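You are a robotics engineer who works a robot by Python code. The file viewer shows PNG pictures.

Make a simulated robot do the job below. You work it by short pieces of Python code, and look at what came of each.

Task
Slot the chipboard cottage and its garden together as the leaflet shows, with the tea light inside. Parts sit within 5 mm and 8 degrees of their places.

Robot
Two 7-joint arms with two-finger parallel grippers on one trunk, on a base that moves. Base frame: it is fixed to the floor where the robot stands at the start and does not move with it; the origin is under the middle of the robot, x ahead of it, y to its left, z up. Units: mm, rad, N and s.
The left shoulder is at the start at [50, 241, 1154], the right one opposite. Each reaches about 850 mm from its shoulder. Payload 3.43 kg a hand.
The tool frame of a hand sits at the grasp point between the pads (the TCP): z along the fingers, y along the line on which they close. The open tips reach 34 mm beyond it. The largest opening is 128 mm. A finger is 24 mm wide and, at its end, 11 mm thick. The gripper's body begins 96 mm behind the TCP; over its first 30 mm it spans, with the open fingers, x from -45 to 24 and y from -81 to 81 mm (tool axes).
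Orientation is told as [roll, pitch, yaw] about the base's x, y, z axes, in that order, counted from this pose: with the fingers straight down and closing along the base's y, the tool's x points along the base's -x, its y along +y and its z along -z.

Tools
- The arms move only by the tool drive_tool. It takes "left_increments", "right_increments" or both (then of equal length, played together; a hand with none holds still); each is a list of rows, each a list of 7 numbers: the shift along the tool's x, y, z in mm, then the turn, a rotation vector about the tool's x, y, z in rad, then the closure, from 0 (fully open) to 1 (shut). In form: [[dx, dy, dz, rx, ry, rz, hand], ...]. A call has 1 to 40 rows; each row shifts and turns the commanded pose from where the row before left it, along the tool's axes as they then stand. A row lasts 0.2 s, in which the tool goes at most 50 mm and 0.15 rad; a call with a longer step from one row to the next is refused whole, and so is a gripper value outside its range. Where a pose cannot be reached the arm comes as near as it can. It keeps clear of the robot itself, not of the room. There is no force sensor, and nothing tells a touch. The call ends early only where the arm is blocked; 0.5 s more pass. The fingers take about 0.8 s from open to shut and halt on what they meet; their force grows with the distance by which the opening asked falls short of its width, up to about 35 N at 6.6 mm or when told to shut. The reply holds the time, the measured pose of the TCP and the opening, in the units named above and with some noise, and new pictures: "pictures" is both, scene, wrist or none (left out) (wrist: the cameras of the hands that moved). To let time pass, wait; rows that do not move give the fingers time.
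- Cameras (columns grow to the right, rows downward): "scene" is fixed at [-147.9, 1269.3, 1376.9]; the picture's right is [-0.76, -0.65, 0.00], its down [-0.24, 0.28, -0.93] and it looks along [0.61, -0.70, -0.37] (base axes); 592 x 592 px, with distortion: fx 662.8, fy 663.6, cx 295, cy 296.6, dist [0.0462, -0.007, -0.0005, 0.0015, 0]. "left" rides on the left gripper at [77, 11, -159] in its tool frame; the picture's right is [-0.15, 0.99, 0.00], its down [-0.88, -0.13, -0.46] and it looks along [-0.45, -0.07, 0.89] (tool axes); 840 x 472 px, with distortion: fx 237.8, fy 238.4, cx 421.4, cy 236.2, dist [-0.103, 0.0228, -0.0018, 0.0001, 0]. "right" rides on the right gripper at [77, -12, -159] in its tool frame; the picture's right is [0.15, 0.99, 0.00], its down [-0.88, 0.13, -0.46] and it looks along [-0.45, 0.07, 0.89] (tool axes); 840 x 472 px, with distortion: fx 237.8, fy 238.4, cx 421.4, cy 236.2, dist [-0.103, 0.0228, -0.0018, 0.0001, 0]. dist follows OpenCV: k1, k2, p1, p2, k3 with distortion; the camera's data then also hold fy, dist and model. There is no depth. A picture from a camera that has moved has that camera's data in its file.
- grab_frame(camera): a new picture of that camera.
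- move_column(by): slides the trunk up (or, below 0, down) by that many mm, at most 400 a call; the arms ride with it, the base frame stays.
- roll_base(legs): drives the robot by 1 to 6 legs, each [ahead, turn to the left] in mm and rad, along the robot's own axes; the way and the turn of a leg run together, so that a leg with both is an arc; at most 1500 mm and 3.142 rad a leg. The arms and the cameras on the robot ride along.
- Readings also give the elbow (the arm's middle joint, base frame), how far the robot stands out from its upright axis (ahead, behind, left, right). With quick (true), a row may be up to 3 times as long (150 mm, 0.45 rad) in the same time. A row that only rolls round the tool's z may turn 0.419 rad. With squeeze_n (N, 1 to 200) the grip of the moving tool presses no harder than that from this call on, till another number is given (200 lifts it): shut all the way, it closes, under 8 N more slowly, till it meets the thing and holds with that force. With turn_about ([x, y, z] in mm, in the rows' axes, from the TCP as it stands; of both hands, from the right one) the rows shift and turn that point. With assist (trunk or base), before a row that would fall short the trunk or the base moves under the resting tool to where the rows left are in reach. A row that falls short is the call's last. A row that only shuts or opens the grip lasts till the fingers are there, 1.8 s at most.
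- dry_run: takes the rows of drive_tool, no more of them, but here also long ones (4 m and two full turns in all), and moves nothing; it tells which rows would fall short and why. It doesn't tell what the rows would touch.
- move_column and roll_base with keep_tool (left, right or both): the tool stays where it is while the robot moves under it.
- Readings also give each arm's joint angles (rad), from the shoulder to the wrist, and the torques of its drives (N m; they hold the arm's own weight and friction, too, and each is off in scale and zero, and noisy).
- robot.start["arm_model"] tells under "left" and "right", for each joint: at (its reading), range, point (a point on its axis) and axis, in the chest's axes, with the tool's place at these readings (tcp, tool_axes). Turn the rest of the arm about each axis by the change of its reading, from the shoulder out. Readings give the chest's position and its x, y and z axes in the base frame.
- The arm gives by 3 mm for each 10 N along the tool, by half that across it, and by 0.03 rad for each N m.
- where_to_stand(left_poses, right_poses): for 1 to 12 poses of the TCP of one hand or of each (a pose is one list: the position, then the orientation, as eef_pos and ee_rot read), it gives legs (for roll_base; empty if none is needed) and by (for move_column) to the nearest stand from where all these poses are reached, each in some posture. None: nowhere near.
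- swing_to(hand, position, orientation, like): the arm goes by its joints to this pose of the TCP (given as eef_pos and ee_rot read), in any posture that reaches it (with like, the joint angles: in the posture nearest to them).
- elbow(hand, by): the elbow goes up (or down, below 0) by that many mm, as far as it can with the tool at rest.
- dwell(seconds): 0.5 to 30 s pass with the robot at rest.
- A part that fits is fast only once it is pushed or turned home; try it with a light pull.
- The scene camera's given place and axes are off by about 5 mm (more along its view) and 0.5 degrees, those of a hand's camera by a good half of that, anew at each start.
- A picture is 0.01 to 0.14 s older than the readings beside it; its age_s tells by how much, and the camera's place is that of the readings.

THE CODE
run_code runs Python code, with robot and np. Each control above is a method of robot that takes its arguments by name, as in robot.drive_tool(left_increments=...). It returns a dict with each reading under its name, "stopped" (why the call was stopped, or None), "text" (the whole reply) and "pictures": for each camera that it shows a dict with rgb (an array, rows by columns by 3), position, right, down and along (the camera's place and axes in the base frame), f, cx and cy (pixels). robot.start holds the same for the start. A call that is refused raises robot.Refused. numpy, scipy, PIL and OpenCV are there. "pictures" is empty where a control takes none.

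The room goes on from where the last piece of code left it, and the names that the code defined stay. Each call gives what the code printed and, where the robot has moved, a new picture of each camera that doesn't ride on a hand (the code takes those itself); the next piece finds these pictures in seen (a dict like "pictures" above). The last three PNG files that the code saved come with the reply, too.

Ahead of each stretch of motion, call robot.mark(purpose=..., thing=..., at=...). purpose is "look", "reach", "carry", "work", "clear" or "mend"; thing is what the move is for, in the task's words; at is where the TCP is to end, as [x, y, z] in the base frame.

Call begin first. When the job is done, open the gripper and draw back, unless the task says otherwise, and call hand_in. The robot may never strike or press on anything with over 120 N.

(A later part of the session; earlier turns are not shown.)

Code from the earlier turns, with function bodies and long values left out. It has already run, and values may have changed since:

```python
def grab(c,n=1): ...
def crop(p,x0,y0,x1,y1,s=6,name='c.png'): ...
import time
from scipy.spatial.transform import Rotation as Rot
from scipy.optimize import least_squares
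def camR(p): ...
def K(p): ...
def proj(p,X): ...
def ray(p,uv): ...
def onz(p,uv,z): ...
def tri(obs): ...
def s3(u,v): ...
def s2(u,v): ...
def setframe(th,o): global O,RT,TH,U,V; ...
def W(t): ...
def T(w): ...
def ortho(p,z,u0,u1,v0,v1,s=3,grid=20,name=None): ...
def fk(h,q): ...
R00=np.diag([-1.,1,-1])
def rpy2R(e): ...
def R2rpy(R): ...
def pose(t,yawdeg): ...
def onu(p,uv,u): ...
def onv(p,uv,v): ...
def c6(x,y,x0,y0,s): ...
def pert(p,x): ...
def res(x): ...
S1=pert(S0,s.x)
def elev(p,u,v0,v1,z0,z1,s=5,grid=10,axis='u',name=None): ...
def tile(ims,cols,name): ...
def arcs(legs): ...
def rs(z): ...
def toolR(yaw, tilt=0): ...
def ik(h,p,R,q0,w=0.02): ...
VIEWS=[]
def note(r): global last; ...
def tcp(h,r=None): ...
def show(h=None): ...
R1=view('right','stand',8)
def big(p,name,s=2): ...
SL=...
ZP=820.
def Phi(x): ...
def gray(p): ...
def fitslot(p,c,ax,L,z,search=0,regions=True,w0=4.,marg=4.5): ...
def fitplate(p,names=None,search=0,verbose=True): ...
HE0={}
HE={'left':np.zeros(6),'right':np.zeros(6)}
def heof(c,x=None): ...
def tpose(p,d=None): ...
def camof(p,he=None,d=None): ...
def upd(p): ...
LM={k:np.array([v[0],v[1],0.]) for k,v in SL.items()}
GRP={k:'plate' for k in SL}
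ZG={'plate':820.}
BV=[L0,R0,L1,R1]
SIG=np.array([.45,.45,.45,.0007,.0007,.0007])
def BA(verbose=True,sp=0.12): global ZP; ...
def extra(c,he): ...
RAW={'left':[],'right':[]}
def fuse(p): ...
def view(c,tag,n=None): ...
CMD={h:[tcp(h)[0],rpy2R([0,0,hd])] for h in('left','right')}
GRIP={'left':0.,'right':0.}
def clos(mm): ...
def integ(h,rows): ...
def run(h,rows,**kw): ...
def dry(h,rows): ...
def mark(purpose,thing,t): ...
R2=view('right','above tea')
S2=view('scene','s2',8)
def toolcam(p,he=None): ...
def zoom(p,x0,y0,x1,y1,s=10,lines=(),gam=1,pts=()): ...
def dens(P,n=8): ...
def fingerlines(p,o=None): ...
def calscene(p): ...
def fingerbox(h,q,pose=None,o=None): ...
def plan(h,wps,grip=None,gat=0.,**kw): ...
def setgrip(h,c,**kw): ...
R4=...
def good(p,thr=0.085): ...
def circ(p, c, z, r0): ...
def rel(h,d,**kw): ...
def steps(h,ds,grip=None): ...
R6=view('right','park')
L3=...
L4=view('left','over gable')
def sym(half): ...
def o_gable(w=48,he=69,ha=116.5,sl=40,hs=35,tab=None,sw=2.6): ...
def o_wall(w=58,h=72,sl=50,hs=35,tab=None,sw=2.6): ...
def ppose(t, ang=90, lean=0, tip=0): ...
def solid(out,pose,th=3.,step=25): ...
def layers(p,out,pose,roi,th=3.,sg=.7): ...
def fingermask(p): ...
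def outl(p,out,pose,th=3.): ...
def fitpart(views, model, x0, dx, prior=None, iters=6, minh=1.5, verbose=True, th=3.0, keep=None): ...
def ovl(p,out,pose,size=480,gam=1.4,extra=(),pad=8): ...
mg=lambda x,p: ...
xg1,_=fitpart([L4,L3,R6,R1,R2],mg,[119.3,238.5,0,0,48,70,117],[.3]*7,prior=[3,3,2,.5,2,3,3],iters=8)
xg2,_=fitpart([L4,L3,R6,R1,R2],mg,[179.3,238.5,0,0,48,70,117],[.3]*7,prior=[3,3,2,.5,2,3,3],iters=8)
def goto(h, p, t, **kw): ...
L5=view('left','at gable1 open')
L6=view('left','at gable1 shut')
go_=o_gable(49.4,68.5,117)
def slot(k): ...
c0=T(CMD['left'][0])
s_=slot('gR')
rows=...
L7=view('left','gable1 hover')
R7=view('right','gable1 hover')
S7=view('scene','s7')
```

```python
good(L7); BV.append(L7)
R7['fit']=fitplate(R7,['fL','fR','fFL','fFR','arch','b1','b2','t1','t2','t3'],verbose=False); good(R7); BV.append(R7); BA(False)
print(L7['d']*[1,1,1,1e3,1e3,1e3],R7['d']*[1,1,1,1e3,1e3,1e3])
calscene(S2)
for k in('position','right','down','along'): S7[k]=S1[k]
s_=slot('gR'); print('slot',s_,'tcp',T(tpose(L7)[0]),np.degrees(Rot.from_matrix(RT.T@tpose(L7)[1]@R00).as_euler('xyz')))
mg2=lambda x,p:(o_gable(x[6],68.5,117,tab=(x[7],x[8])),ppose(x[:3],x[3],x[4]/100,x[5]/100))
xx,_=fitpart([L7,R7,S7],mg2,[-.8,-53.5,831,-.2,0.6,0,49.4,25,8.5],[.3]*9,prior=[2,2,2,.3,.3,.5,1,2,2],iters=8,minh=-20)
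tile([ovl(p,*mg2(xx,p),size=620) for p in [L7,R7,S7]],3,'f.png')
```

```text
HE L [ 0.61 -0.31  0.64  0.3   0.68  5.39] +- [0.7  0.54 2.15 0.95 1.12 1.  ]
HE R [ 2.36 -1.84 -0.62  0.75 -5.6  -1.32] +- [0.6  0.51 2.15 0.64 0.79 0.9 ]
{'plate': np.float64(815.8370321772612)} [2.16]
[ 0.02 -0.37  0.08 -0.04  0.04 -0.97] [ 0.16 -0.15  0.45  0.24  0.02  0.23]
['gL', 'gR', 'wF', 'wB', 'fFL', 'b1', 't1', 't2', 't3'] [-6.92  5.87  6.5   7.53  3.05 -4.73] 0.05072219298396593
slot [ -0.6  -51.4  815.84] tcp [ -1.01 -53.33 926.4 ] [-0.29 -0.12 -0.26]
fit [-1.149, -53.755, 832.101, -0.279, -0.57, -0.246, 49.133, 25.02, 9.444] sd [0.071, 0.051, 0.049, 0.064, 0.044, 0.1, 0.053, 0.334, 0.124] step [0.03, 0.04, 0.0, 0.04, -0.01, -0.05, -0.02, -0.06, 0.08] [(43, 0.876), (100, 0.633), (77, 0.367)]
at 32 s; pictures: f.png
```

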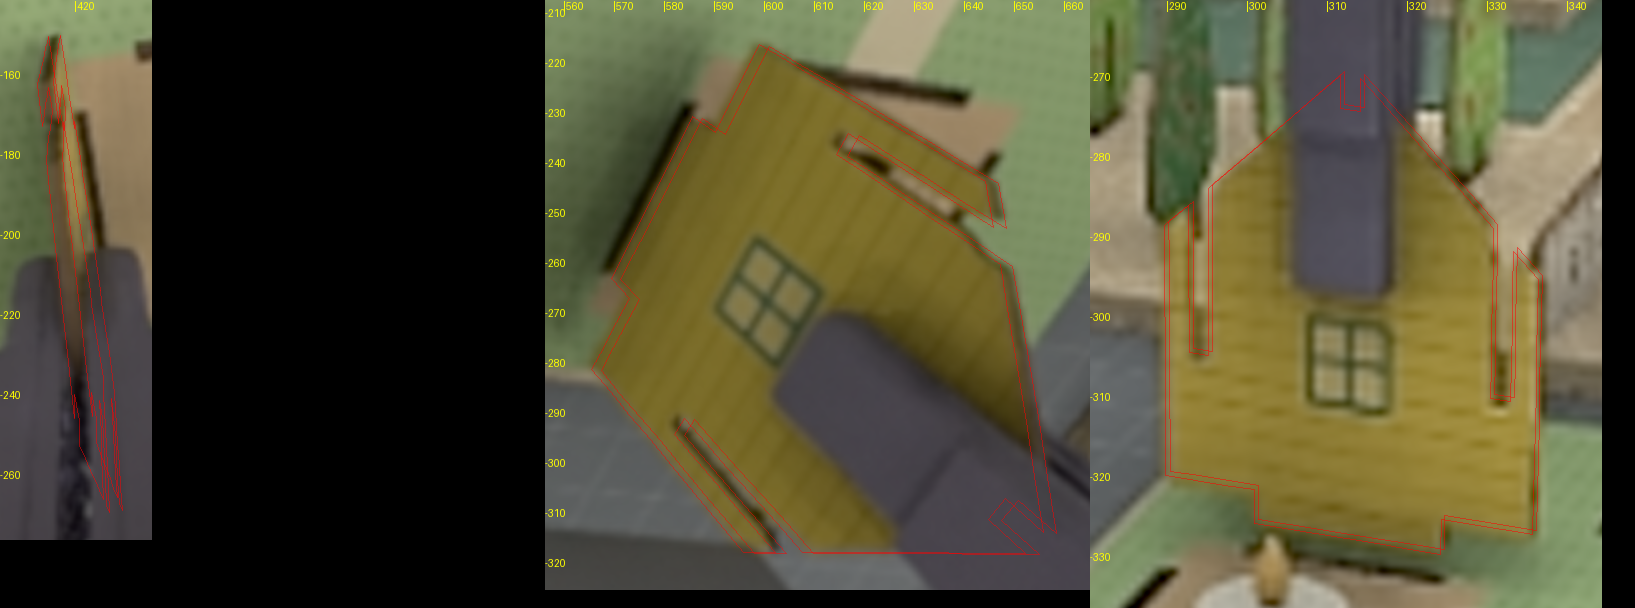

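```python
FREE=[k for k in SL]
def pnp(p,verbose=True):
    ks=list(p['obs']); 
    if not ks: return
    X=W(np.array([[*LM[k][:2],ZG[GRP[k]]] for k in ks])); uv=np.array([p['obs'][k] for k in ks]); sg=np.array([.08 if k in SL else .25 for k in ks])[:,None]
    s=least_squares(lambda d:np.r_[((proj(camof(p,None,d),X)-uv)/sg).ravel(),d/SIG],np.zeros(6),loss='soft_l1',f_scale=2,x_scale=SIG)
    p['d']=s.x; upd(p); e=s.fun[:-6].reshape(-1,2)*sg
    if verbose: print(' pnp',p['name'],len(ks),'d',s.x*[1,1,1,1e3,1e3,1e3],'rms %.3f'%np.sqrt((e**2).mean()))
def locate(h,tag,skip=()):
    p=view(h,tag); p['fit']=fitplate(p,[k for k in FREE if k not in skip],verbose=False); good(p); pnp(p); return p
def hold(p,pose):
    tp,tR=tpose(p); return tR.T@(pose[0]-tp), tR.T@pose[1]
def held(p,hp):
    tp,tR=tpose(p); return tp+tR@hp[0], tR@hp[1]
def err(pose,tg):
    dp=(tg[0]-pose[0])@RT; dr=Rot.from_matrix(tg[1]@pose[1].T).as_rotvec()@RT
    print(' to go',dp,'mrad',dr*1e3); return dp,dr
def align(h,p,hp,tg,hs,rot=True,gain=1.):
    # rows that bring the held part over its target, at heights hs above it (first row carries the correction)
    pose=held(p,hp); dp,dr=err(pose,tg); tp,tR=tpose(p)
    dR=Rot.from_rotvec(RT@dr*(1 if rot else 0)).as_matrix(); pc,Rc=CMD[h]; rows=[]
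    base=pc+(pose[0]+dR@(tp-pose[0])-tp)+RT@(dp*[gain,gain,1]); Rn=dR@Rc
    for hh in hs:
        pn=base+[0,0,hh]; rows.append([*map(float,Rc.T@(pn-pc)),*map(float,Rot.from_matrix(Rc.T@Rn).as_rotvec()),GRIP[h]]); pc,Rc=pn,Rn
    return rows
HP=hold(L7,mg2(xx,L7)[1]); print(HP)
HP=(HP[0],np.round(HP[1])); TG=ppose(slot('gR'),0.03)
run('left',align('left',L7,HP,TG,[14,11.5,10.7])); time.sleep(.2)
L8=locate('left','g1 mouth',['gR']); err(held(L8,HP),TG);
```

```text
(array([ 0.34,  0.05, 94.3 ]), array([[-1., -0.,  0.],
       [-0.,  1.,  0.],
       [-0.,  0., -1.]]))
 to go [  0.55   2.35 -16.26] mrad [5.01 2.11 5.06]
  meas-cmd [ 0.3  -0.71 -0.54] rot mrad [-1.01 -1.1  -1.65]
left T [  0.73 -50.62 919.9 ] rpy [0.23 0.06 0.2 ] open 2.7 q [ 1.79  0.13 -1.8   1.7   1.77 -1.35  1.52] tq [10.6   1.7   5.94 -1.75 -0.18 -0.07 -0.15]
t 32.9 stopped None
 pnp left 12 d [ 0.22  0.16 -0.42 -0.09 -0.8   0.21] rms 0.041
 to go [ -0.89  -1.06 -10.33] mrad [-3.83 -0.95 -3.15]
at 33 s; pictures: scene
```

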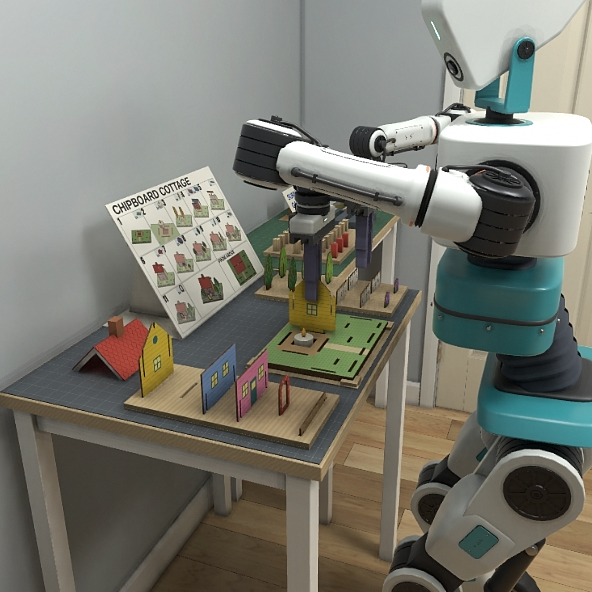

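```python
run('left',align('left',L8,HP,TG,[9.9],rot=False,gain=.9)); time.sleep(.2)
L9=locate('left','g1 mouth2',['gR']); err(held(L9,HP),TG);
```

```text
to go [ -0.89  -1.06 -10.33] mrad [-3.83 -0.95 -3.15]
  meas-cmd [0.25 0.54 0.5 ] rot mrad [-1.01 -1.1   0.35]
left T [ -0.12 -50.32 920.5 ] rpy [0.23 0.06 0.31] open 2.7 q [ 1.79  0.13 -1.8   1.7   1.77 -1.35  1.52] tq [10.76  0.94  6.23 -1.69 -0.2  -0.09 -0.15]
t 33.4 stopped None
 pnp left 12 d [-0.33 -0.19 -0.87 -0.04 -0.41 -0.99] rms 0.053
 to go [ -0.06  -0.84 -10.29] mrad [-2.91 -0.7  -3.9 ]
at 33 s; pictures: scene
```

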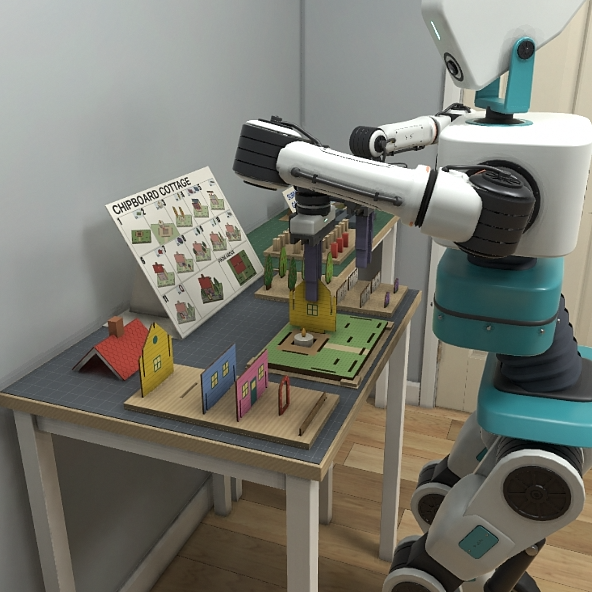

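```python
mark('work','gable',[-0.5,-51.4,909.5])
run('left',steps('left',[[0,-1.25,0],[0,0,-2.5],[0,0,-3.5],[0,0,-3.5],[0,0,-2.0]])); time.sleep(.2)
L10=locate('left','g1 in',['gR']); err(held(L10,HP),TG)
R10=locate('right','g1 in',['gR','gL','wF','wB']); S10=view('scene','s10')
og=o_gable(49.2,68.5,117,tab=(25,9))
tile([ovl(p,o_gable(49.2,68.5,117),TG,size=620) for p in [L10,R10,S10]],3,'f.png')
```

```text
meas-cmd [0.18 1.28 3.4 ] rot mrad [-0.02 -0.1  -1.65]
left T [ -0.19 -50.82 911.9 ] rpy [0.29 0.11 0.2 ] open 2.7 q [ 1.78  0.12 -1.81  1.69  1.75 -1.34  1.52] tq [ 8.44  0.31  4.19 -1.67 -0.24  0.24 -0.17]
t 34.6 stopped None
 pnp left 12 d [-0.35 -1.12 -0.57 -0.51 -0.29  0.44] rms 0.039
 to go [-0.14  0.37 -1.7 ] mrad [-4.39 -1.84 -2.85]
 pnp right 10 d [ 0.09 -0.12  0.46  0.15 -0.07  0.08] rms 0.035
at 35 s; pictures: scene, f.png
```

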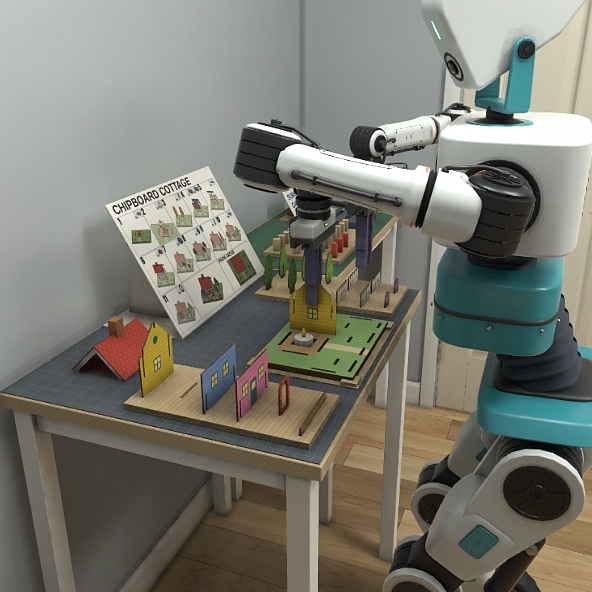

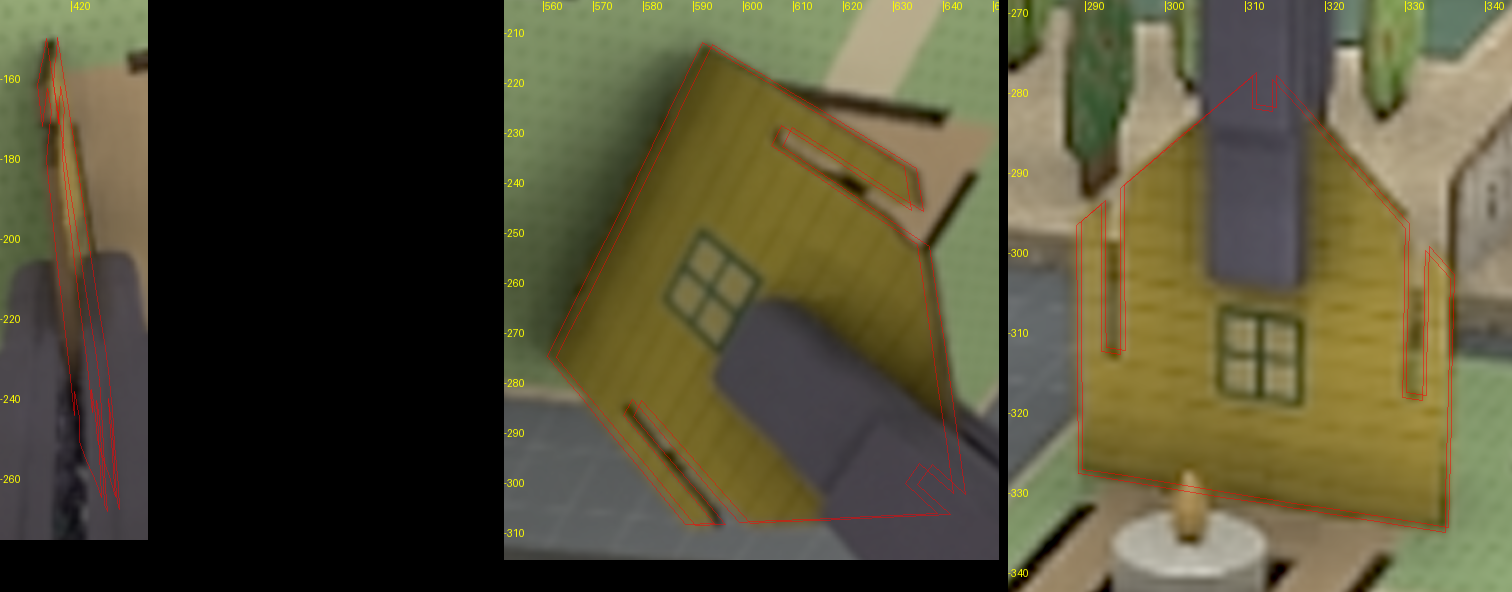

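```python
OG=o_gable(49.15,68.5,117)
mp=lambda out:(lambda x,p:(out,ppose(x[:3],x[3],x[4]/100,x[5]/100)))
x1,_=fitpart([L10,R10,S10],mp(OG),[-.5,-51.7,817,.2,0.4,0.1],[.3]*6,prior=[2,2,2,.3,.3,.3],iters=8,minh=3)
x1,_=fitpart([L7,R7,S7],mp(OG),[-1.1,-53.7,832,-.2,-0.5,-0.2],[.3]*6,prior=[2,2,2,.3,.3,.3],iters=8,minh=3)
tile([elev(R10,-51.7-1.5,-60,60,805,860,8,axis='v'),elev(S10,-51.7+1.5,-60,60,805,860,8,axis='v')],2,'e1.png')
```

```text
fit [-0.246, -51.967, 817.827, -0.039, 0.152, -0.232] sd [0.077, 0.066, 0.053, 0.079, 0.063, 0.11] step [-0.0, -0.14, -0.02, -0.12, -0.09, -0.01] [(30, 0.912), (66, 0.593), (57, 0.459)]
fit [-1.149, -53.83, 832.124, -0.315, -0.659, -0.19] sd [0.056, 0.084, 0.046, 0.091, 0.063, 0.101] step [0.04, -0.04, 0.05, -0.0, -0.04, -0.02] [(30, 0.918), (65, 0.607), (59, 0.256)]
at 35 s; pictures: e1.png
```

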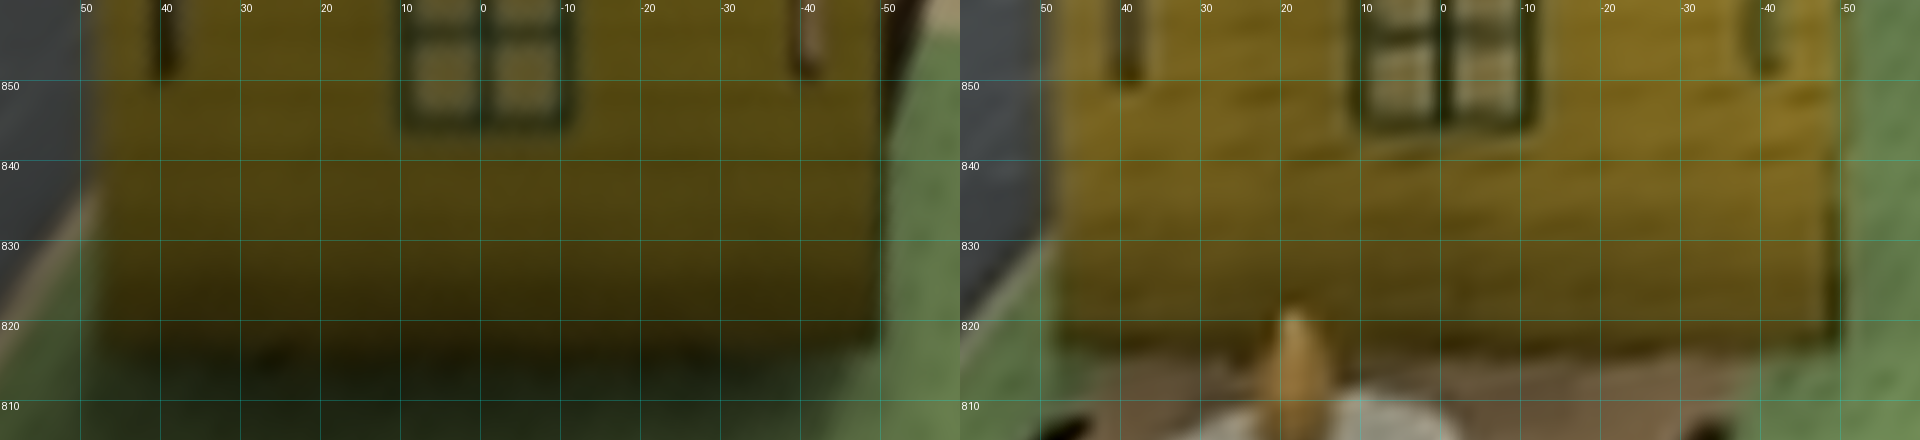

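```python
run('left',steps('left',[[0,0,-1.5],[0,0,-1.2]])); time.sleep(.2)
L11=locate('left','g1 in2',['gR']); err(held(L11,HP),TG)
R11=locate('right','g1 in2',['gR','gL','wF','wB']); S11=view('scene','s11')
x1,_=fitpart([L11,R11,S11],mp(OG),[-.3,-51.8,817,0,0.2,-0.1],[.3]*6,prior=[2,2,2,.3,.3,.3],iters=8,minh=3)
```

```text
meas-cmd [0.11 1.1  6.1 ] rot mrad [-0.02 -0.1  -1.65]
left T [ -0.26 -51.01 911.9 ] rpy [0.29 0.11 0.2 ] open 2.7 q [ 1.77  0.12 -1.81  1.69  1.75 -1.34  1.52] tq [ 7.25 -0.06  3.02 -1.7  -0.36  0.51 -0.13]
t 35.1 stopped None
 pnp left 12 d [-0.34 -1.05 -0.54 -0.25 -0.28  0.62] rms 0.036
 to go [-0.14  0.41 -1.73] mrad [-5.11 -1.8  -3.14]
 pnp right 10 d [ 0.07 -0.15  0.44  0.11 -0.11 -0.07] rms 0.036
fit [-0.249, -52.087, 817.691, 0.006, 0.084, -0.328] sd [0.062, 0.067, 0.047, 0.084, 0.068, 0.098] step [-0.0, 0.05, 0.01, 0.12, -0.04, 0.07] [(31, 0.909), (65, 0.648), (57, 0.448)]
at 35 s; pictures: scene
```

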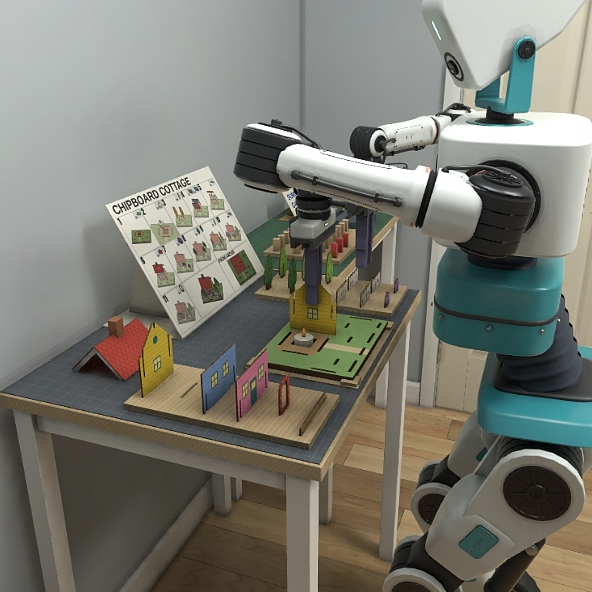

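```python
FREE.remove('gR'); BV+= [L8,L11]
def release(h,up,op): return steps(h,[[0,0,up]])+[[0,0,0,0,0,0,clos(op)]]
def chain(h,rows1,wps,**kw):
    # plan from the end of rows1
    sv=(CMD[h],GRIP[h]); integ(h,rows1); r2=plan(h,wps,**kw); CMD[h],GRIP[h]=sv; return rows1+r2
def run2(h,rows):
    for i in range(0,len(rows),40): r=run(h,rows[i:i+40])
    return r
c0=T(CMD['left'][0])
mark('clear','gable',[c0[0],c0[1],985])
run('left',release('left',5.2,20))
mark('reach','gable',[179.7,239,909])
rows=plan('left',[(W([c0[0],c0[1]+.8,992]),toolR(0)),(W([179.7,239,992]),toolR(-90)),(W([179.7,239,909]),toolR(-90))],v=40,w=.14,blend=40,vend=8); print(len(rows))
run('left',rows); time.sleep(.2)
L12=view('left','at gable2 open'); R12=locate('right','g1 alone',['gL','wF','wB']); S12=view('scene','s12')
x1,_=fitpart([R12,S12],mp(OG),[-.3,-51.8,817.6,0,0.0,-0.1],[.3]*6,prior=[2,2,2,.3,1,.3],iters=8,minh=3)
x2,_=fitpart([L12],mp(OG),[179.5,238.8,814.2,90,0.0,0],[.3]*6,prior=[2,2,.3,.3,.5,.2],iters=8,minh=3); print(T(tpose(L12)[0]))
tile([ovl(p,*mp(OG)(x1,p),size=620) for p in [R12,S12]]+[ovl(L12,*mp(OG)(x2,0),size=620,pad=20)],3,'f.png')
```

```text
meas-cmd [0.05 0.91 0.8 ] rot mrad [ 1.98  0.91 -1.66]
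left T [ -0.32 -51.2  911.8 ] rpy [0.4  0.17 0.2 ] open 19.5 q [ 1.78  0.12 -1.81  1.69  1.75 -1.34  1.52] tq [10.52  1.58  6.19 -1.52 -0.2  -0.06 -0.13]
t 35.8 stopped None
18
  meas-cmd [-0.2   0.37 -0.1 ] rot mrad [ 0.   3.  -0.8]
left T [179.5  239.37 908.9 ] rpy [ -0.17   0.   -90.05] open 19.5 q [ 1.63  0.64 -1.7   1.24  1.65 -1.5  -0.98] tq [13.27  0.82  5.96 -1.21 -0.12 -0.18 -0.1 ]
t 39.9 stopped None
 pnp right 10 d [ 0.09 -0.17  0.54  0.19  0.19 -0.03] rms 0.045
fit [-0.807, -53.369, 817.5, 0.054, -2.211, 0.321] sd [0.099, 0.225, 0.199, 0.154, 0.256, 0.118] step [-0.01, 0.01, 0.06, 0.04, 0.08, -0.01] [(69, 0.644), (56, 0.426)]
fit [178.26, 238.778, 814.442, 89.971, 0.424, 0.727] sd [0.042, 0.113, 0.141, 0.023, 0.041, 0.114] step [-0.06, -0.15, -0.12, -0.0, 0.05, 0.07] [(71, 0.953)]
[178.89 238.41 911.01]
at 40 s; pictures: scene, f.png
```

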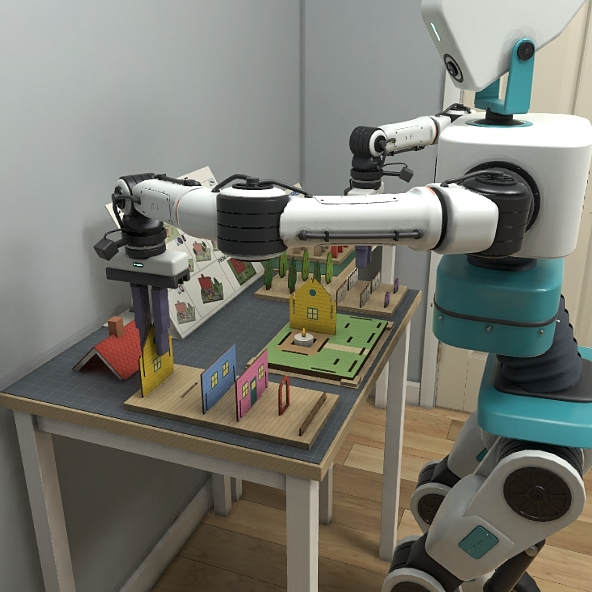

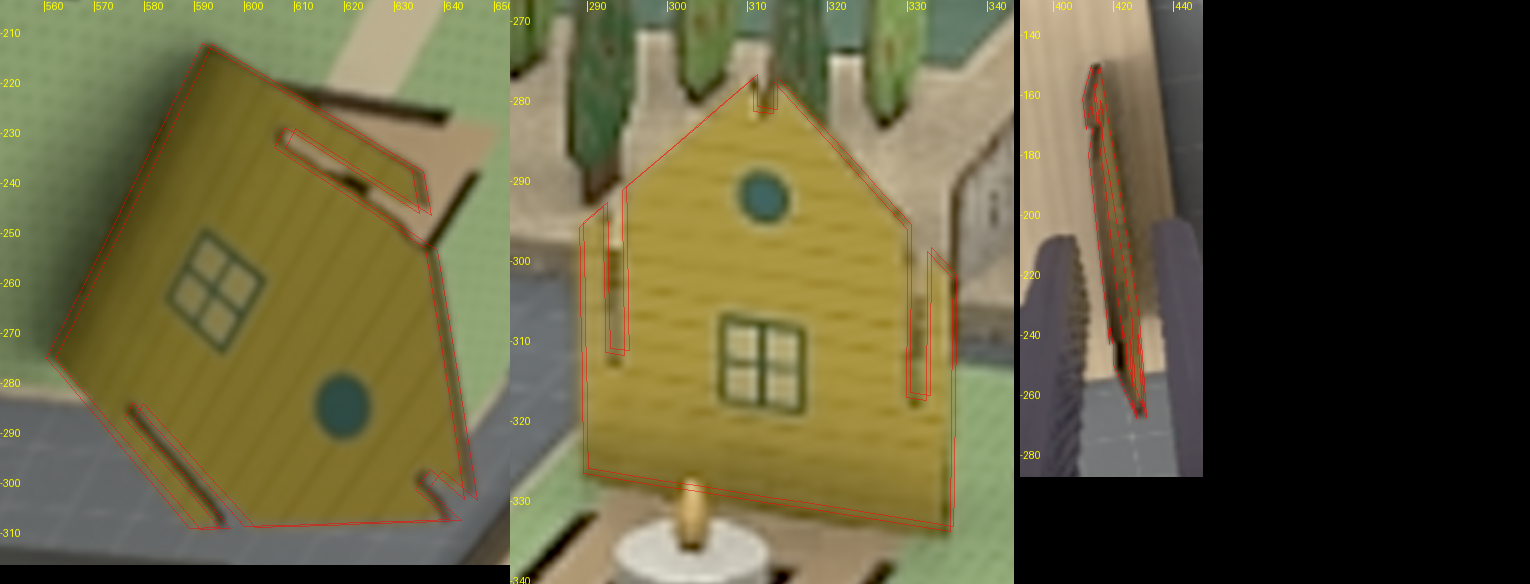

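```python
print(T(L12['tp_c']),T(L12['tp_e']))
for p in VIEWS:
    if 'tp_c' in p: print(p['name'],p['tag'],(p['tp_c']-p['tp_e'])@RT,'vis-e',(tpose(p)[0]-p['tp_e'])@RT if len(p['obs'])>5 else '')
L13=view('left','at gable2 open b'); print(T(L13['tp_c']),T(L13['tp_e']),last['chest position'])
print(np.abs(L13['f32']-L12['f32']).mean())
```

```text
[178.28 237.46 913.11] [179.5  239.37 908.9 ]
right above tea [ 1.69  1.   -0.97] vis-e 
right above tea [ 1.78  0.99 -0.77] vis-e 
left stand2 [-0.47  0.17  0.57] vis-e 
right at tea [ 0.51 -1.47 -0.9 ] vis-e 
right tea hover [ 1.49 -0.77 -0.28] vis-e [ 0.36 -0.91 -0.9 ]
right tea down [ 0.36 -0.77  1.26] vis-e [ 0.64 -0.1   0.46]
right park [ 1.84  0.97 -0.13] vis-e [0.79 0.47 0.07]
left over gable high [-1.52 -2.99  2.86] vis-e 
left over gable [-1.11 -2.01  1.47] vis-e 
left at gable1 open [-2.53 -2.62  2.14] vis-e 
left at gable1 shut [-2.49 -2.64  2.17] vis-e 
left gable1 hover [ 0.87 -0.23  1.64] vis-e [ 0.33 -0.47  0.9 ]
right gable1 hover [ 1.55  1.32 -1.25] vis-e [ 0.87  0.46 -0.17]
left g1 mouth [-0.52 -0.43  1.97] vis-e [-0.   -0.13  0.56]
left g1 mouth2 [ 0.73 -0.99  1.59] vis-e [-0.01 -0.57 -0.07]
left g1 in [ 1.9  -0.94  1.  ] vis-e [ 0.25 -1.41 -0.06]
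right g1 in [ 1.68  1.29 -1.29] vis-e [ 0.88  0.51 -0.19]
left g1 in2 [ 1.96 -0.9   0.99] vis-e [ 0.31 -1.33 -0.04]
right g1 in2 [ 1.71  1.39 -1.19] vis-e [ 0.87  0.53 -0.16]
left at gable2 open [-1.22 -1.91  4.21] vis-e 
right g1 alone [ 1.59  1.32 -1.23] vis-e [ 0.82  0.47 -0.07]
[178.28 237.46 913.11] [179.5  239.37 908.9 ] [238.0, 228.1, 1152.3]
0.56515527
at 40 s; pictures: none, as the robot has not moved
```

```python
for p in [L9,L10]: BV.append(p)
HV=[p for p in BV if 'tp_c' in p]; OLD=[p for p in BV if 'tp_c' not in p]
BVall=list(BV); SIG0=SIG.copy()
for src in ['e','c']:
    BV=HV; SIG=np.array([1,1,1,.001,.001,.001])
    for p in HV: p['tp'],p['tR']=p['tp_'+src],p['tR_'+src]; p['d']=np.zeros(6)
    print('==',src); BA(False)
    for p in HV:
        if len(p['obs'])>4: print('  ',p['name'],p['tag'],p['d'][:3]@RT,p['d'][3:]@RT*1e3)
BV=BVall
```

```text
== e
HE L [ 0.91 -0.73  0.51  0.56 -1.98  5.55] +- [1.15 0.99 2.16 1.49 1.79 2.31]
HE R [ 1.53 -1.54 -0.52  1.14 -6.14 -1.1 ] +- [1.07 1.   2.16 1.04 1.08 2.28]
{'plate': np.float64(815.5919805239016)} [2.25]
   right tea hover [-0.36 -0.82 -0.9 ] [-0.37  0.26 -0.74]
   right tea down [-0.07  0.    0.44] [-0.66  0.06 -0.15]
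   right park [0.11 0.3  0.19] [ 0.47 -0.18  0.09]
   left over gable high [ 0.07 -0.53  0.26] [-0.19  0.03  0.17]
   left gable1 hover [0.18 0.36 0.69] [ 0.55  0.23 -0.79]
   right gable1 hover [0.18 0.24 0.38] [ 0.56 -0.3   0.87]
   left g1 mouth [-0.18  0.64  0.36] [-0.07 -0.17  0.54]
   left g1 in2 [ 0.19 -0.54 -0.26] [ 0.04 -0.    0.56]
   left g1 mouth2 [-0.16  0.1  -0.31] [-0.25 -0.19 -0.73]
   left g1 in [ 0.13 -0.65 -0.29] [-0.35  0.04  0.28]
== c
HE L [1.36 0.3  1.29 0.88 0.15 5.23] +- [1.17 1.01 2.23 1.49 1.79 2.41]
HE R [ 2.66 -1.15 -1.37  0.91 -4.38 -1.6 ] +- [1.11 1.06 2.23 1.03 1.09 2.39]
{'plate': np.float64(817.0009642132474)} [2.32]
   right tea hover [-0.31 -0.3  -0.75] [0.01 0.04 0.44]
   right tea down [ 1.05  0.53 -0.85] [-0.3  -0.2   0.15]
   right park [-0.19 -0.1   0.12] [ 0.55 -0.01 -0.34]
   left over gable high [ 0.35  0.05 -0.28] [ 0.05 -0.09  0.27]
   left gable1 hover [ 0.28 -0.28  0.45] [ 0.01  0.25 -1.18]
   right gable1 hover [ 0.22 -0.43  0.78] [-0.25 -0.19 -0.14]
   left g1 mouth [ 1.44  0.36 -0.26] [-0.15 -0.51  0.12]
   left g1 in2 [-0.79 -0.41  0.17] [-0.13  0.12  0.88]
   left g1 mouth2 [ 0.12  0.58 -0.44] [ 0.4  -0.16 -1.07]
   left g1 in [-0.8  -0.41  0.15] [-0.21  0.18  0.8 ]
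at 40 s; pictures: none, as the robot has not moved
```

```python
def refuse():
    for c in RAW:
        vs=[p for p in VIEWS if p.get('name')==c and 'tp_c' in p]; u=[]; 
        for p in vs:
            if not any(np.linalg.norm(p['tp_e']-q['tp_e'])<1.0 for q in u): u.append(p)
        t=np.mean([p['tR_e'].T@(p['cp0']-p['tp_e']) for p in u],0); Rc=Rot.from_matrix(np.array([p['cR0']@p['tR_e'] for p in u])).mean().as_matrix()
        to,Ro=heof(c); HE0[c]=(t,Rc); HE[c]=np.r_[to-t,Rot.from_matrix(Ro.T@Rc).as_rotvec()]; print(c,len(u),t)
    for p in VIEWS:
        if 'tp_c' in p: fuse(p)
def fuse(p):
    t,Rc=HE0[p['name']]; Rt=(Rc.T@p['cR0']).T
    p['tR_c']=Rt; p['tp_c']=p['cp0']-Rt@t
    p['tR']=Rot.from_matrix(np.array([Rt,p['tR_e']])).mean(weights=[.45,.55]).as_matrix(); p['tp']=.27*p['tp_c']+.73*p['tp_e']
BV=[p for p in BV if p is not L10]
refuse(); SIG=np.array([.4,.4,.4,.0006,.0006,.0006]); BA(False)
for p in VIEWS:
    if 'tp_c' in p and not any(p is q for q in BV):
        p['d']=np.zeros(6); upd(p); pnp(p,False)
calscene(S2)
for p in VIEWS:
    if p['name']=='scene':
        for k in('position','right','down','along'): p[k]=S1[k]
print({k:slot(k).round(2).tolist() for k in ['gL','gR','wF','wB']})
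for p,u in[(L5,119.4),(L12,179.3)]:
    x2,_=fitpart([p],mp(OG),[u,238.8,814.2,90,0.0,0],[.3]*6,prior=[2,2,.3,.3,.5,.05],iters=8,minh=3); print(T(tpose(p)[0]),hold(p,mp(OG)(x2,0)[1])[0])
print('tcp grasp1',T(tpose(L6)[0]),'seated',T(tpose(L11)[0]))
```

```text
left 9 [  77.72   10.65 -160.06]
right 5 [  76.85  -11.6  -159.1 ]
HE L [1.11 0.15 1.49 0.15 0.28 4.42] +- [0.6  0.42 2.22 0.74 0.96 0.79]
HE R [ 2.14 -1.68 -1.51  0.36 -4.53 -2.32] +- [0.53 0.42 2.22 0.57 0.74 0.76]
{'plate': np.float64(816.5498132235851)} [2.23]
['gL', 'gR', 'wF', 'wB', 'fFL', 'arch', 'b1', 't1', 't2', 't3'] [-6.9   5.79  7.15  7.71  2.73 -4.38] 0.05080694414006136
{'gL': [-0.12, 48.85, 816.55], 'gR': [0.02, -51.33, 816.55], 'wF': [-39.96, -1.41, 816.55], 'wB': [40.08, -1.35, 816.55]}
fit [119.096, 238.806, 813.637, 90.109, 0.343, 0.045] sd [0.041, 0.084, 0.137, 0.022, 0.04, 0.048] step [-0.01, -0.02, -0.05, 0.01, -0.0, -0.03] [(75, 0.947)]
[120.42 239.53 907.85] [-0.75 -1.22 94.22]
fit [178.527, 239.236, 814.466, 89.98, 0.305, 0.058] sd [0.048, 0.09, 0.154, 0.024, 0.043, 0.048] step [0.08, 0.22, 0.39, 0.01, -0.04, -0.05] [(73, 0.95)]
[179.43 239.21 909.51] [ 0.03 -0.63 95.05]
tcp grasp1 [120.08 239.44 907.76] seated [ -0.25 -51.88 911.47]
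at 40 s; pictures: none, as the robot has not moved
```

```python
setgrip('left',1); L13=view('left','g2 shut')
c0=T(CMD['left'][0]); s_=slot('gL'); zseat=T(tpose(L13)[0])[2]+3.7
mark('carry','gable',[s_[0],s_[1],zseat])
rows=plan('left',[(W(c0+[0,0,55]),toolR(-90)),(W([175,140,964]),toolR(-66)),(W([s_[0],s_[1],960]),toolR(0)),(W([s_[0],s_[1],zseat+12]),toolR(0))],v=38,w=.14,blend=40,vend=5)
run('left',rows); time.sleep(.3)
L14=locate('left','g2 hover',['gL']); 
def inhand(p,out,x0,prior=(1.5,.6,.25,.15,.15,.2),others=(),**kw):
    # part pose in the tool frame: offset x,y,z and small turns
    Rb=np.diag([-1.,1,-1])
    def m(x,q):
        tp,tR=tpose(p); return out,(tp+tR@x[:3], tR@Rot.from_rotvec(np.array(x[3:])/100).as_matrix()@Rb)
    x,sd=fitpart([p]+list(others),m,[*x0,0,0,0],[.3]*6,prior=prior,iters=7,**kw)
    return (x[:3],Rot.from_rotvec(x[3:]/100).as_matrix()@Rb)
h1=inhand(L7,OG,[-.6,0,93.8],minh=-1)
HP=inhand(L14,OG,[0,0,95.2],minh=-1); TG=ppose(slot('gL')+[0,0,1.0],0.03); err(held(L14,HP),TG)
tile([ovl(L14,OG,held(L14,HP),size=700,pad=20,extra=[(proj(L14,W(slot('gL')+np.array([[26.6,2.65,0],[-26.6,2.65,0],[-26.6,-2.65,0],[26.6,-2.65,0],[26.6,2.65,0]]))),(0,255,255,200))])],1,'f.png')
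```

```text
meas-cmd [-0.2   0.37  0.1 ] rot mrad [-2.   5.  -0.8]
left T [179.5  239.37 909.1 ] rpy [ -0.29  -0.11 -90.05] open 2.6 q [ 1.63  0.64 -1.7   1.24  1.65 -1.5  -0.98] tq [13.14  0.02  5.79 -1.32 -0.22 -0.03 -0.14]
t 40.4 stopped None
  meas-cmd [ 0.98  2.06 -0.89] rot mrad [ 0.02  7.   -5.59]
left T [  0.86  50.91 924.5 ] rpy [ 0.    0.4  -0.32] open 2.6 q [ 1.78  0.46 -1.78  1.93  1.72 -1.4   1.43] tq [10.18  0.25  6.03 -1.62 -0.17 -0.12 -0.2 ]
t 44.0 stopped None
 pnp left 10 d [-0.38 -0.78  0.5  -0.56 -0.05 -0.18] rms 0.062
fit [-0.643, -0.146, 94.009, -0.162, 0.091, -0.172] sd [0.08, 0.051, 0.23, 0.044, 0.095, 0.107] step [-0.08, -0.01, 0.1, 0.02, -0.0, -0.03] [(43, 0.878)]
fit [-0.224, -0.298, 95.382, 0.052, -0.067, -0.124] sd [0.09, 0.078, 0.208, 0.052, 0.108, 0.15] step [-0.02, 0.19, 0.47, -0.02, 0.02, -0.31] [(39, 0.828)]
 to go [  0.46  -0.45 -12.25] mrad [ 2.76 -5.73  5.01]
at 44 s; pictures: scene, f.png
```

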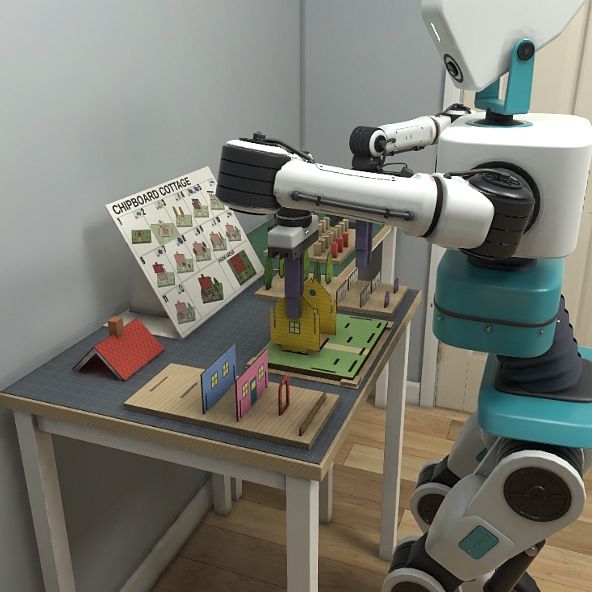

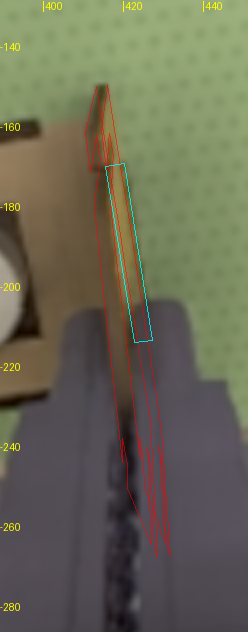

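```python
def insert(h,dxy,togo,over=3.5,enter=4.5,thing='',):
    # togo: distance down to the seat
    z0=tcp(h)[0][2]-CMD[h][0][2]; tq0=last[h+'_joint torques'][0]
    d=togo-enter; n=max(2,int(np.ceil(d/3.2)))
    run(h,steps(h,[[dxy[0],dxy[1],-min(.5,d/4)]]+[[0,0,-(d-min(.5,d/4))/n]]*n))
    lag=tcp(h)[0][2]-CMD[h][0][2]; dt=last[h+'_joint torques'][0]-tq0; print(' lag %.1f (was %.1f) dtq %.2f'%(lag,z0,dt))
    if lag>1.9 and dt<-0.9: print('BLOCKED at the mouth'); return False
    t=enter+over; run(h,steps(h,[[0,0,-t*.4],[0,0,-t*.35],[0,0,-t*.25]])); time.sleep(.15); return True
mark('work','gable',[s_[0],s_[1],zseat])
ok=insert('left',[.6,-.45],12.25)
L15=locate('left','g2 in',['gL']); err(held(L15,HP),TG);
```

```text
meas-cmd [ 0.32  0.83 -0.54] rot mrad [-0.98  4.   -7.59]
left T [  0.8   49.23 917.1 ] rpy [-0.06  0.23 -0.44] open 2.6 q [ 1.77  0.45 -1.79  1.93  1.7  -1.39  1.43] tq [10.45  0.52  6.02 -1.53 -0.14  0.02 -0.13]
t 45.1 stopped None
 lag -0.5 (was -0.9) dtq 0.27
  meas-cmd [-1.96  1.    2.66] rot mrad [ 0.    1.   -1.59]
left T [ -1.48  49.4  912.3 ] rpy [ 0.    0.06 -0.09] open 2.6 q [ 1.76  0.45 -1.8   1.93  1.68 -1.38  1.44] tq [ 8.67  0.33  4.04 -1.89 -0.7   0.14 -0.22]
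t 46.3 stopped None
 pnp left 10 d [ 1.6  -0.03  0.3  -0.06 -0.22 -0.23] rms 0.074
 to go [-0.39  0.27  0.29] mrad [0.98 0.19 0.71]
at 46 s; pictures: scene
```

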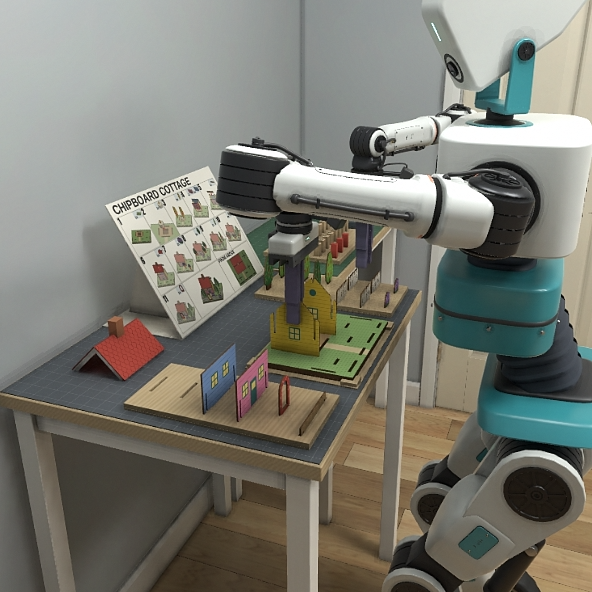

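```python
run('left',steps('left',[[0,0,-2.0]]))
L16=locate('left','g2 pressed',['gL']); err(held(L16,HP),TG)
run('left',steps('left',[[0,0,3.5],[0,0,3.0]]))
L17=locate('left','g2 pulled',['gL']); err(held(L17,HP),TG);
```

```text
meas-cmd [-1.96  1.    4.66] rot mrad [ 0.    1.   -1.59]
left T [ -1.48  49.4  912.3 ] rpy [ 0.    0.06 -0.09] open 2.6 q [ 1.76  0.45 -1.8   1.93  1.68 -1.38  1.44] tq [ 7.76 -0.09  3.48 -2.04 -0.91  0.23 -0.2 ]
t 46.6 stopped None
 pnp left 10 d [ 1.58  0.03  0.31 -0.13 -0.28 -0.42] rms 0.084
 to go [-0.4   0.22  0.28] mrad [1.03 0.25 1.08]
  meas-cmd [1.55 0.72 0.16] rot mrad [-2.    0.   -4.59]
left T [  2.03  49.11 914.3 ] rpy [-0.11  0.   -0.26] open 2.6 q [ 1.76  0.45 -1.79  1.93  1.69 -1.38  1.44] tq [10.41  0.8   6.36 -1.45 -0.08 -0.22 -0.16]
t 47.3 stopped None
 pnp left 10 d [-0.75 -0.56  0.43 -0.31  0.05  0.02] rms 0.062
 to go [-1.08  0.19 -1.55] mrad [2.34 0.66 2.3 ]
at 47 s; pictures: scene
```

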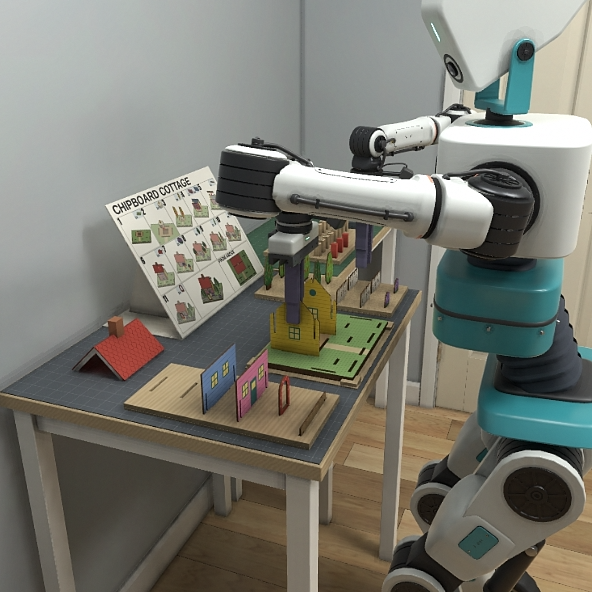

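```python
mark('work','gable',[s_[0],s_[1],zseat])
run('left',steps('left',[[-.8,0,-1.5],[0,0,-1.5]]))
L18=locate('left','g2 reseated',['gL']); err(held(L18,HP),TG)
mw=lambda x,p:(o_wall(x[4],x[5],50,x[6]),ppose([x[0],x[1],814.],90,x[2]/100,x[3]/100))
xb,_=fitpart([L4,L5,L12,L7,L14,R4],mw,[59.3,239,0,0,59,73,36],[.3]*7,prior=[3,3,2,.1,2,3,3],iters=8)
xp,_=fitpart([L4,L5,L12,L7,L14,R4],mw,[-0.7,239,0,0,59,73,36],[.3]*7,prior=[3,3,2,.1,2,3,3],iters=8)
tile([ovl(p,*mw(xb,p)) for p in [L4,L5,L14,R4]]+[ovl(p,*mw(xp,p)) for p in [L4,L5,L14,R4]],4,'f.png')
```

```text
meas-cmd [0.03 0.47 0.66] rot mrad [2.   0.   0.41]
left T [ -0.28  48.87 911.8 ] rpy [0.11 0.   0.02] open 2.6 q [ 1.76  0.45 -1.8   1.94  1.68 -1.38  1.45] tq [ 9.65  0.57  5.21 -1.44 -0.3   0.15 -0.13]
t 47.9 stopped None
 pnp left 10 d [ 0.3   0.01  0.6  -0.24 -0.2  -1.2 ] rms 0.078
 to go [-0.12  0.23  0.33] mrad [-0.4  -0.32  1.13]
fit [59.448, 239.201, 0.287, -0.08, 58.985, 71.92, 34.095] sd [0.025, 0.021, 0.036, 0.026, 0.013, 0.012, 0.104] step [-0.02, 0.02, 0.05, -0.04, 0.01, -0.03, 0.04] [(53, 0.946), (75, 0.964), (116, 0.708), (125, 0.929), (106, 0.897), (68, 0.919)]
fit [-0.781, 238.612, 0.479, 0.188, 59.169, 72.297, 34.497] sd [0.017, 0.018, 0.024, 0.021, 0.012, 0.01, 0.082] step [-0.04, -0.04, 0.05, 0.02, 0.02, 0.01, 0.02] [(82, 0.869), (116, 0.82), (117, 0.841), (163, 0.914), (120, 0.912), (152, 0.934)]
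at 48 s; pictures: scene, f.png
```

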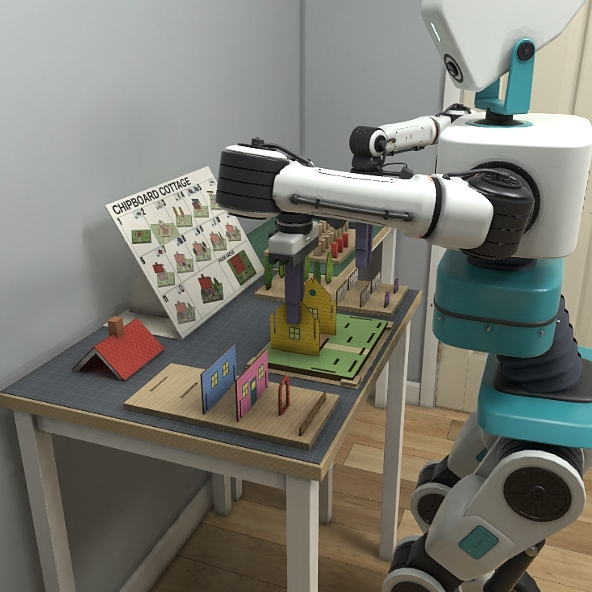

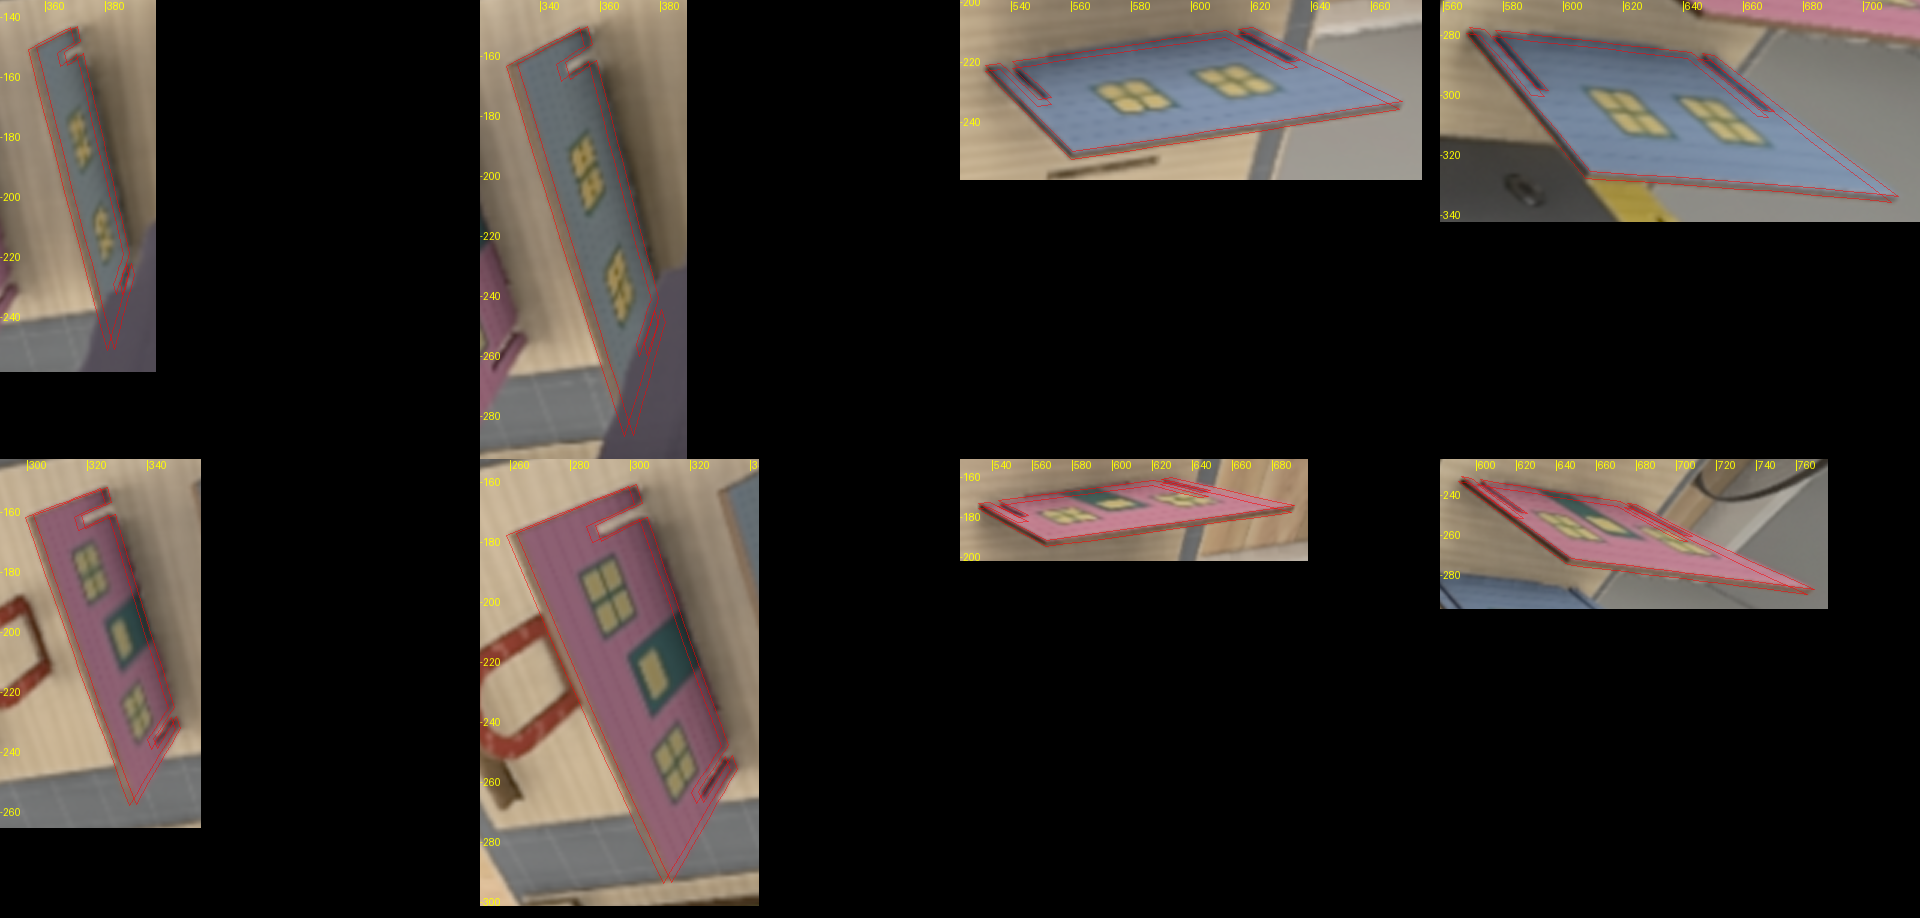

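```python
FREE.remove('gL'); BV+=[L14]
c0=T(CMD['left'][0]); OW=o_wall(59.05,72.1,50,34.3)
mark('clear','gable',[c0[0],c0[1],990])
run('left',release('left',.8,20))
mark('reach','back wall',[59.4,239.1,888])
rows=plan('left',[(W([c0[0],c0[1],992]),toolR(0)),(W([59.4,239.1,960]),toolR(-90)),(W([59.4,239.1,888]),toolR(-90))],v=40,w=.14,blend=40,vend=8); print(len(rows))
run('left',rows); time.sleep(.2)
L20=view('left','at blue open')
def inrack(p,out,u,v,z0=814.,**kw):
    x,_=fitpart([p],mp(out),[u,v,z0,90,0.0,0],[.3]*6,prior=[2,2,.3,.3,.5,.05],iters=8,**{'minh':3,**kw}); ps=mp(out)(x,0)[1]
    h=hold(p,ps); print(' tcp',T(tpose(p)[0]),'in hand',h[0]); return ps,h[0]
ps,h0=inrack(L20,OW,59.4,239.1)
S20=view('scene','s20'); R20=locate('right','gables',['wF','wB','t1','fL'])
tile([ovl(L20,OW,ps,size=600,pad=20),zoom(S20,260,265,350,365,6,gam=1.2),zoom(R20,550,200,730,350,4,gam=1.4)],3,'f.png')
```

```text
meas-cmd [-0.09  0.41 -0.14] rot mrad [ 3.   -2.01 -3.59]
left T [ -0.41  48.81 911.8 ] rpy [ 0.17 -0.11 -0.21] open 19.5 q [ 1.76  0.45 -1.8   1.94  1.68 -1.38  1.45] tq [10.42  0.83  5.97 -1.41 -0.11 -0.06 -0.18]
t 48.6 stopped None
17
  meas-cmd [ 0.39 -0.09  0.1 ] rot mrad [1.  0.  0.2]
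left T [ 59.79 239.01 888.1 ] rpy [  0.     0.06 -89.99] open 19.5 q [ 1.62  0.94 -1.74  1.85  1.57 -1.44 -0.67] tq [10.43  0.52  6.36 -0.95 -0.19 -0.14 -0.17]
t 52.4 stopped None
fit [60.128, 238.958, 814.223, 90.177, -0.272, -0.018] sd [0.082, 0.068, 0.26, 0.02, 0.108, 0.048] step [0.07, 0.04, 0.24, 0.0, -0.07, 0.0] [(87, 0.852)]
 tcp [ 59.8  239.15 888.3 ] in hand [-0.35  0.28 74.08]
 pnp right 8 d [ 0.37  0.1   0.23  0.16 -0.15  0.11] rms 0.044
at 52 s; pictures: scene
```

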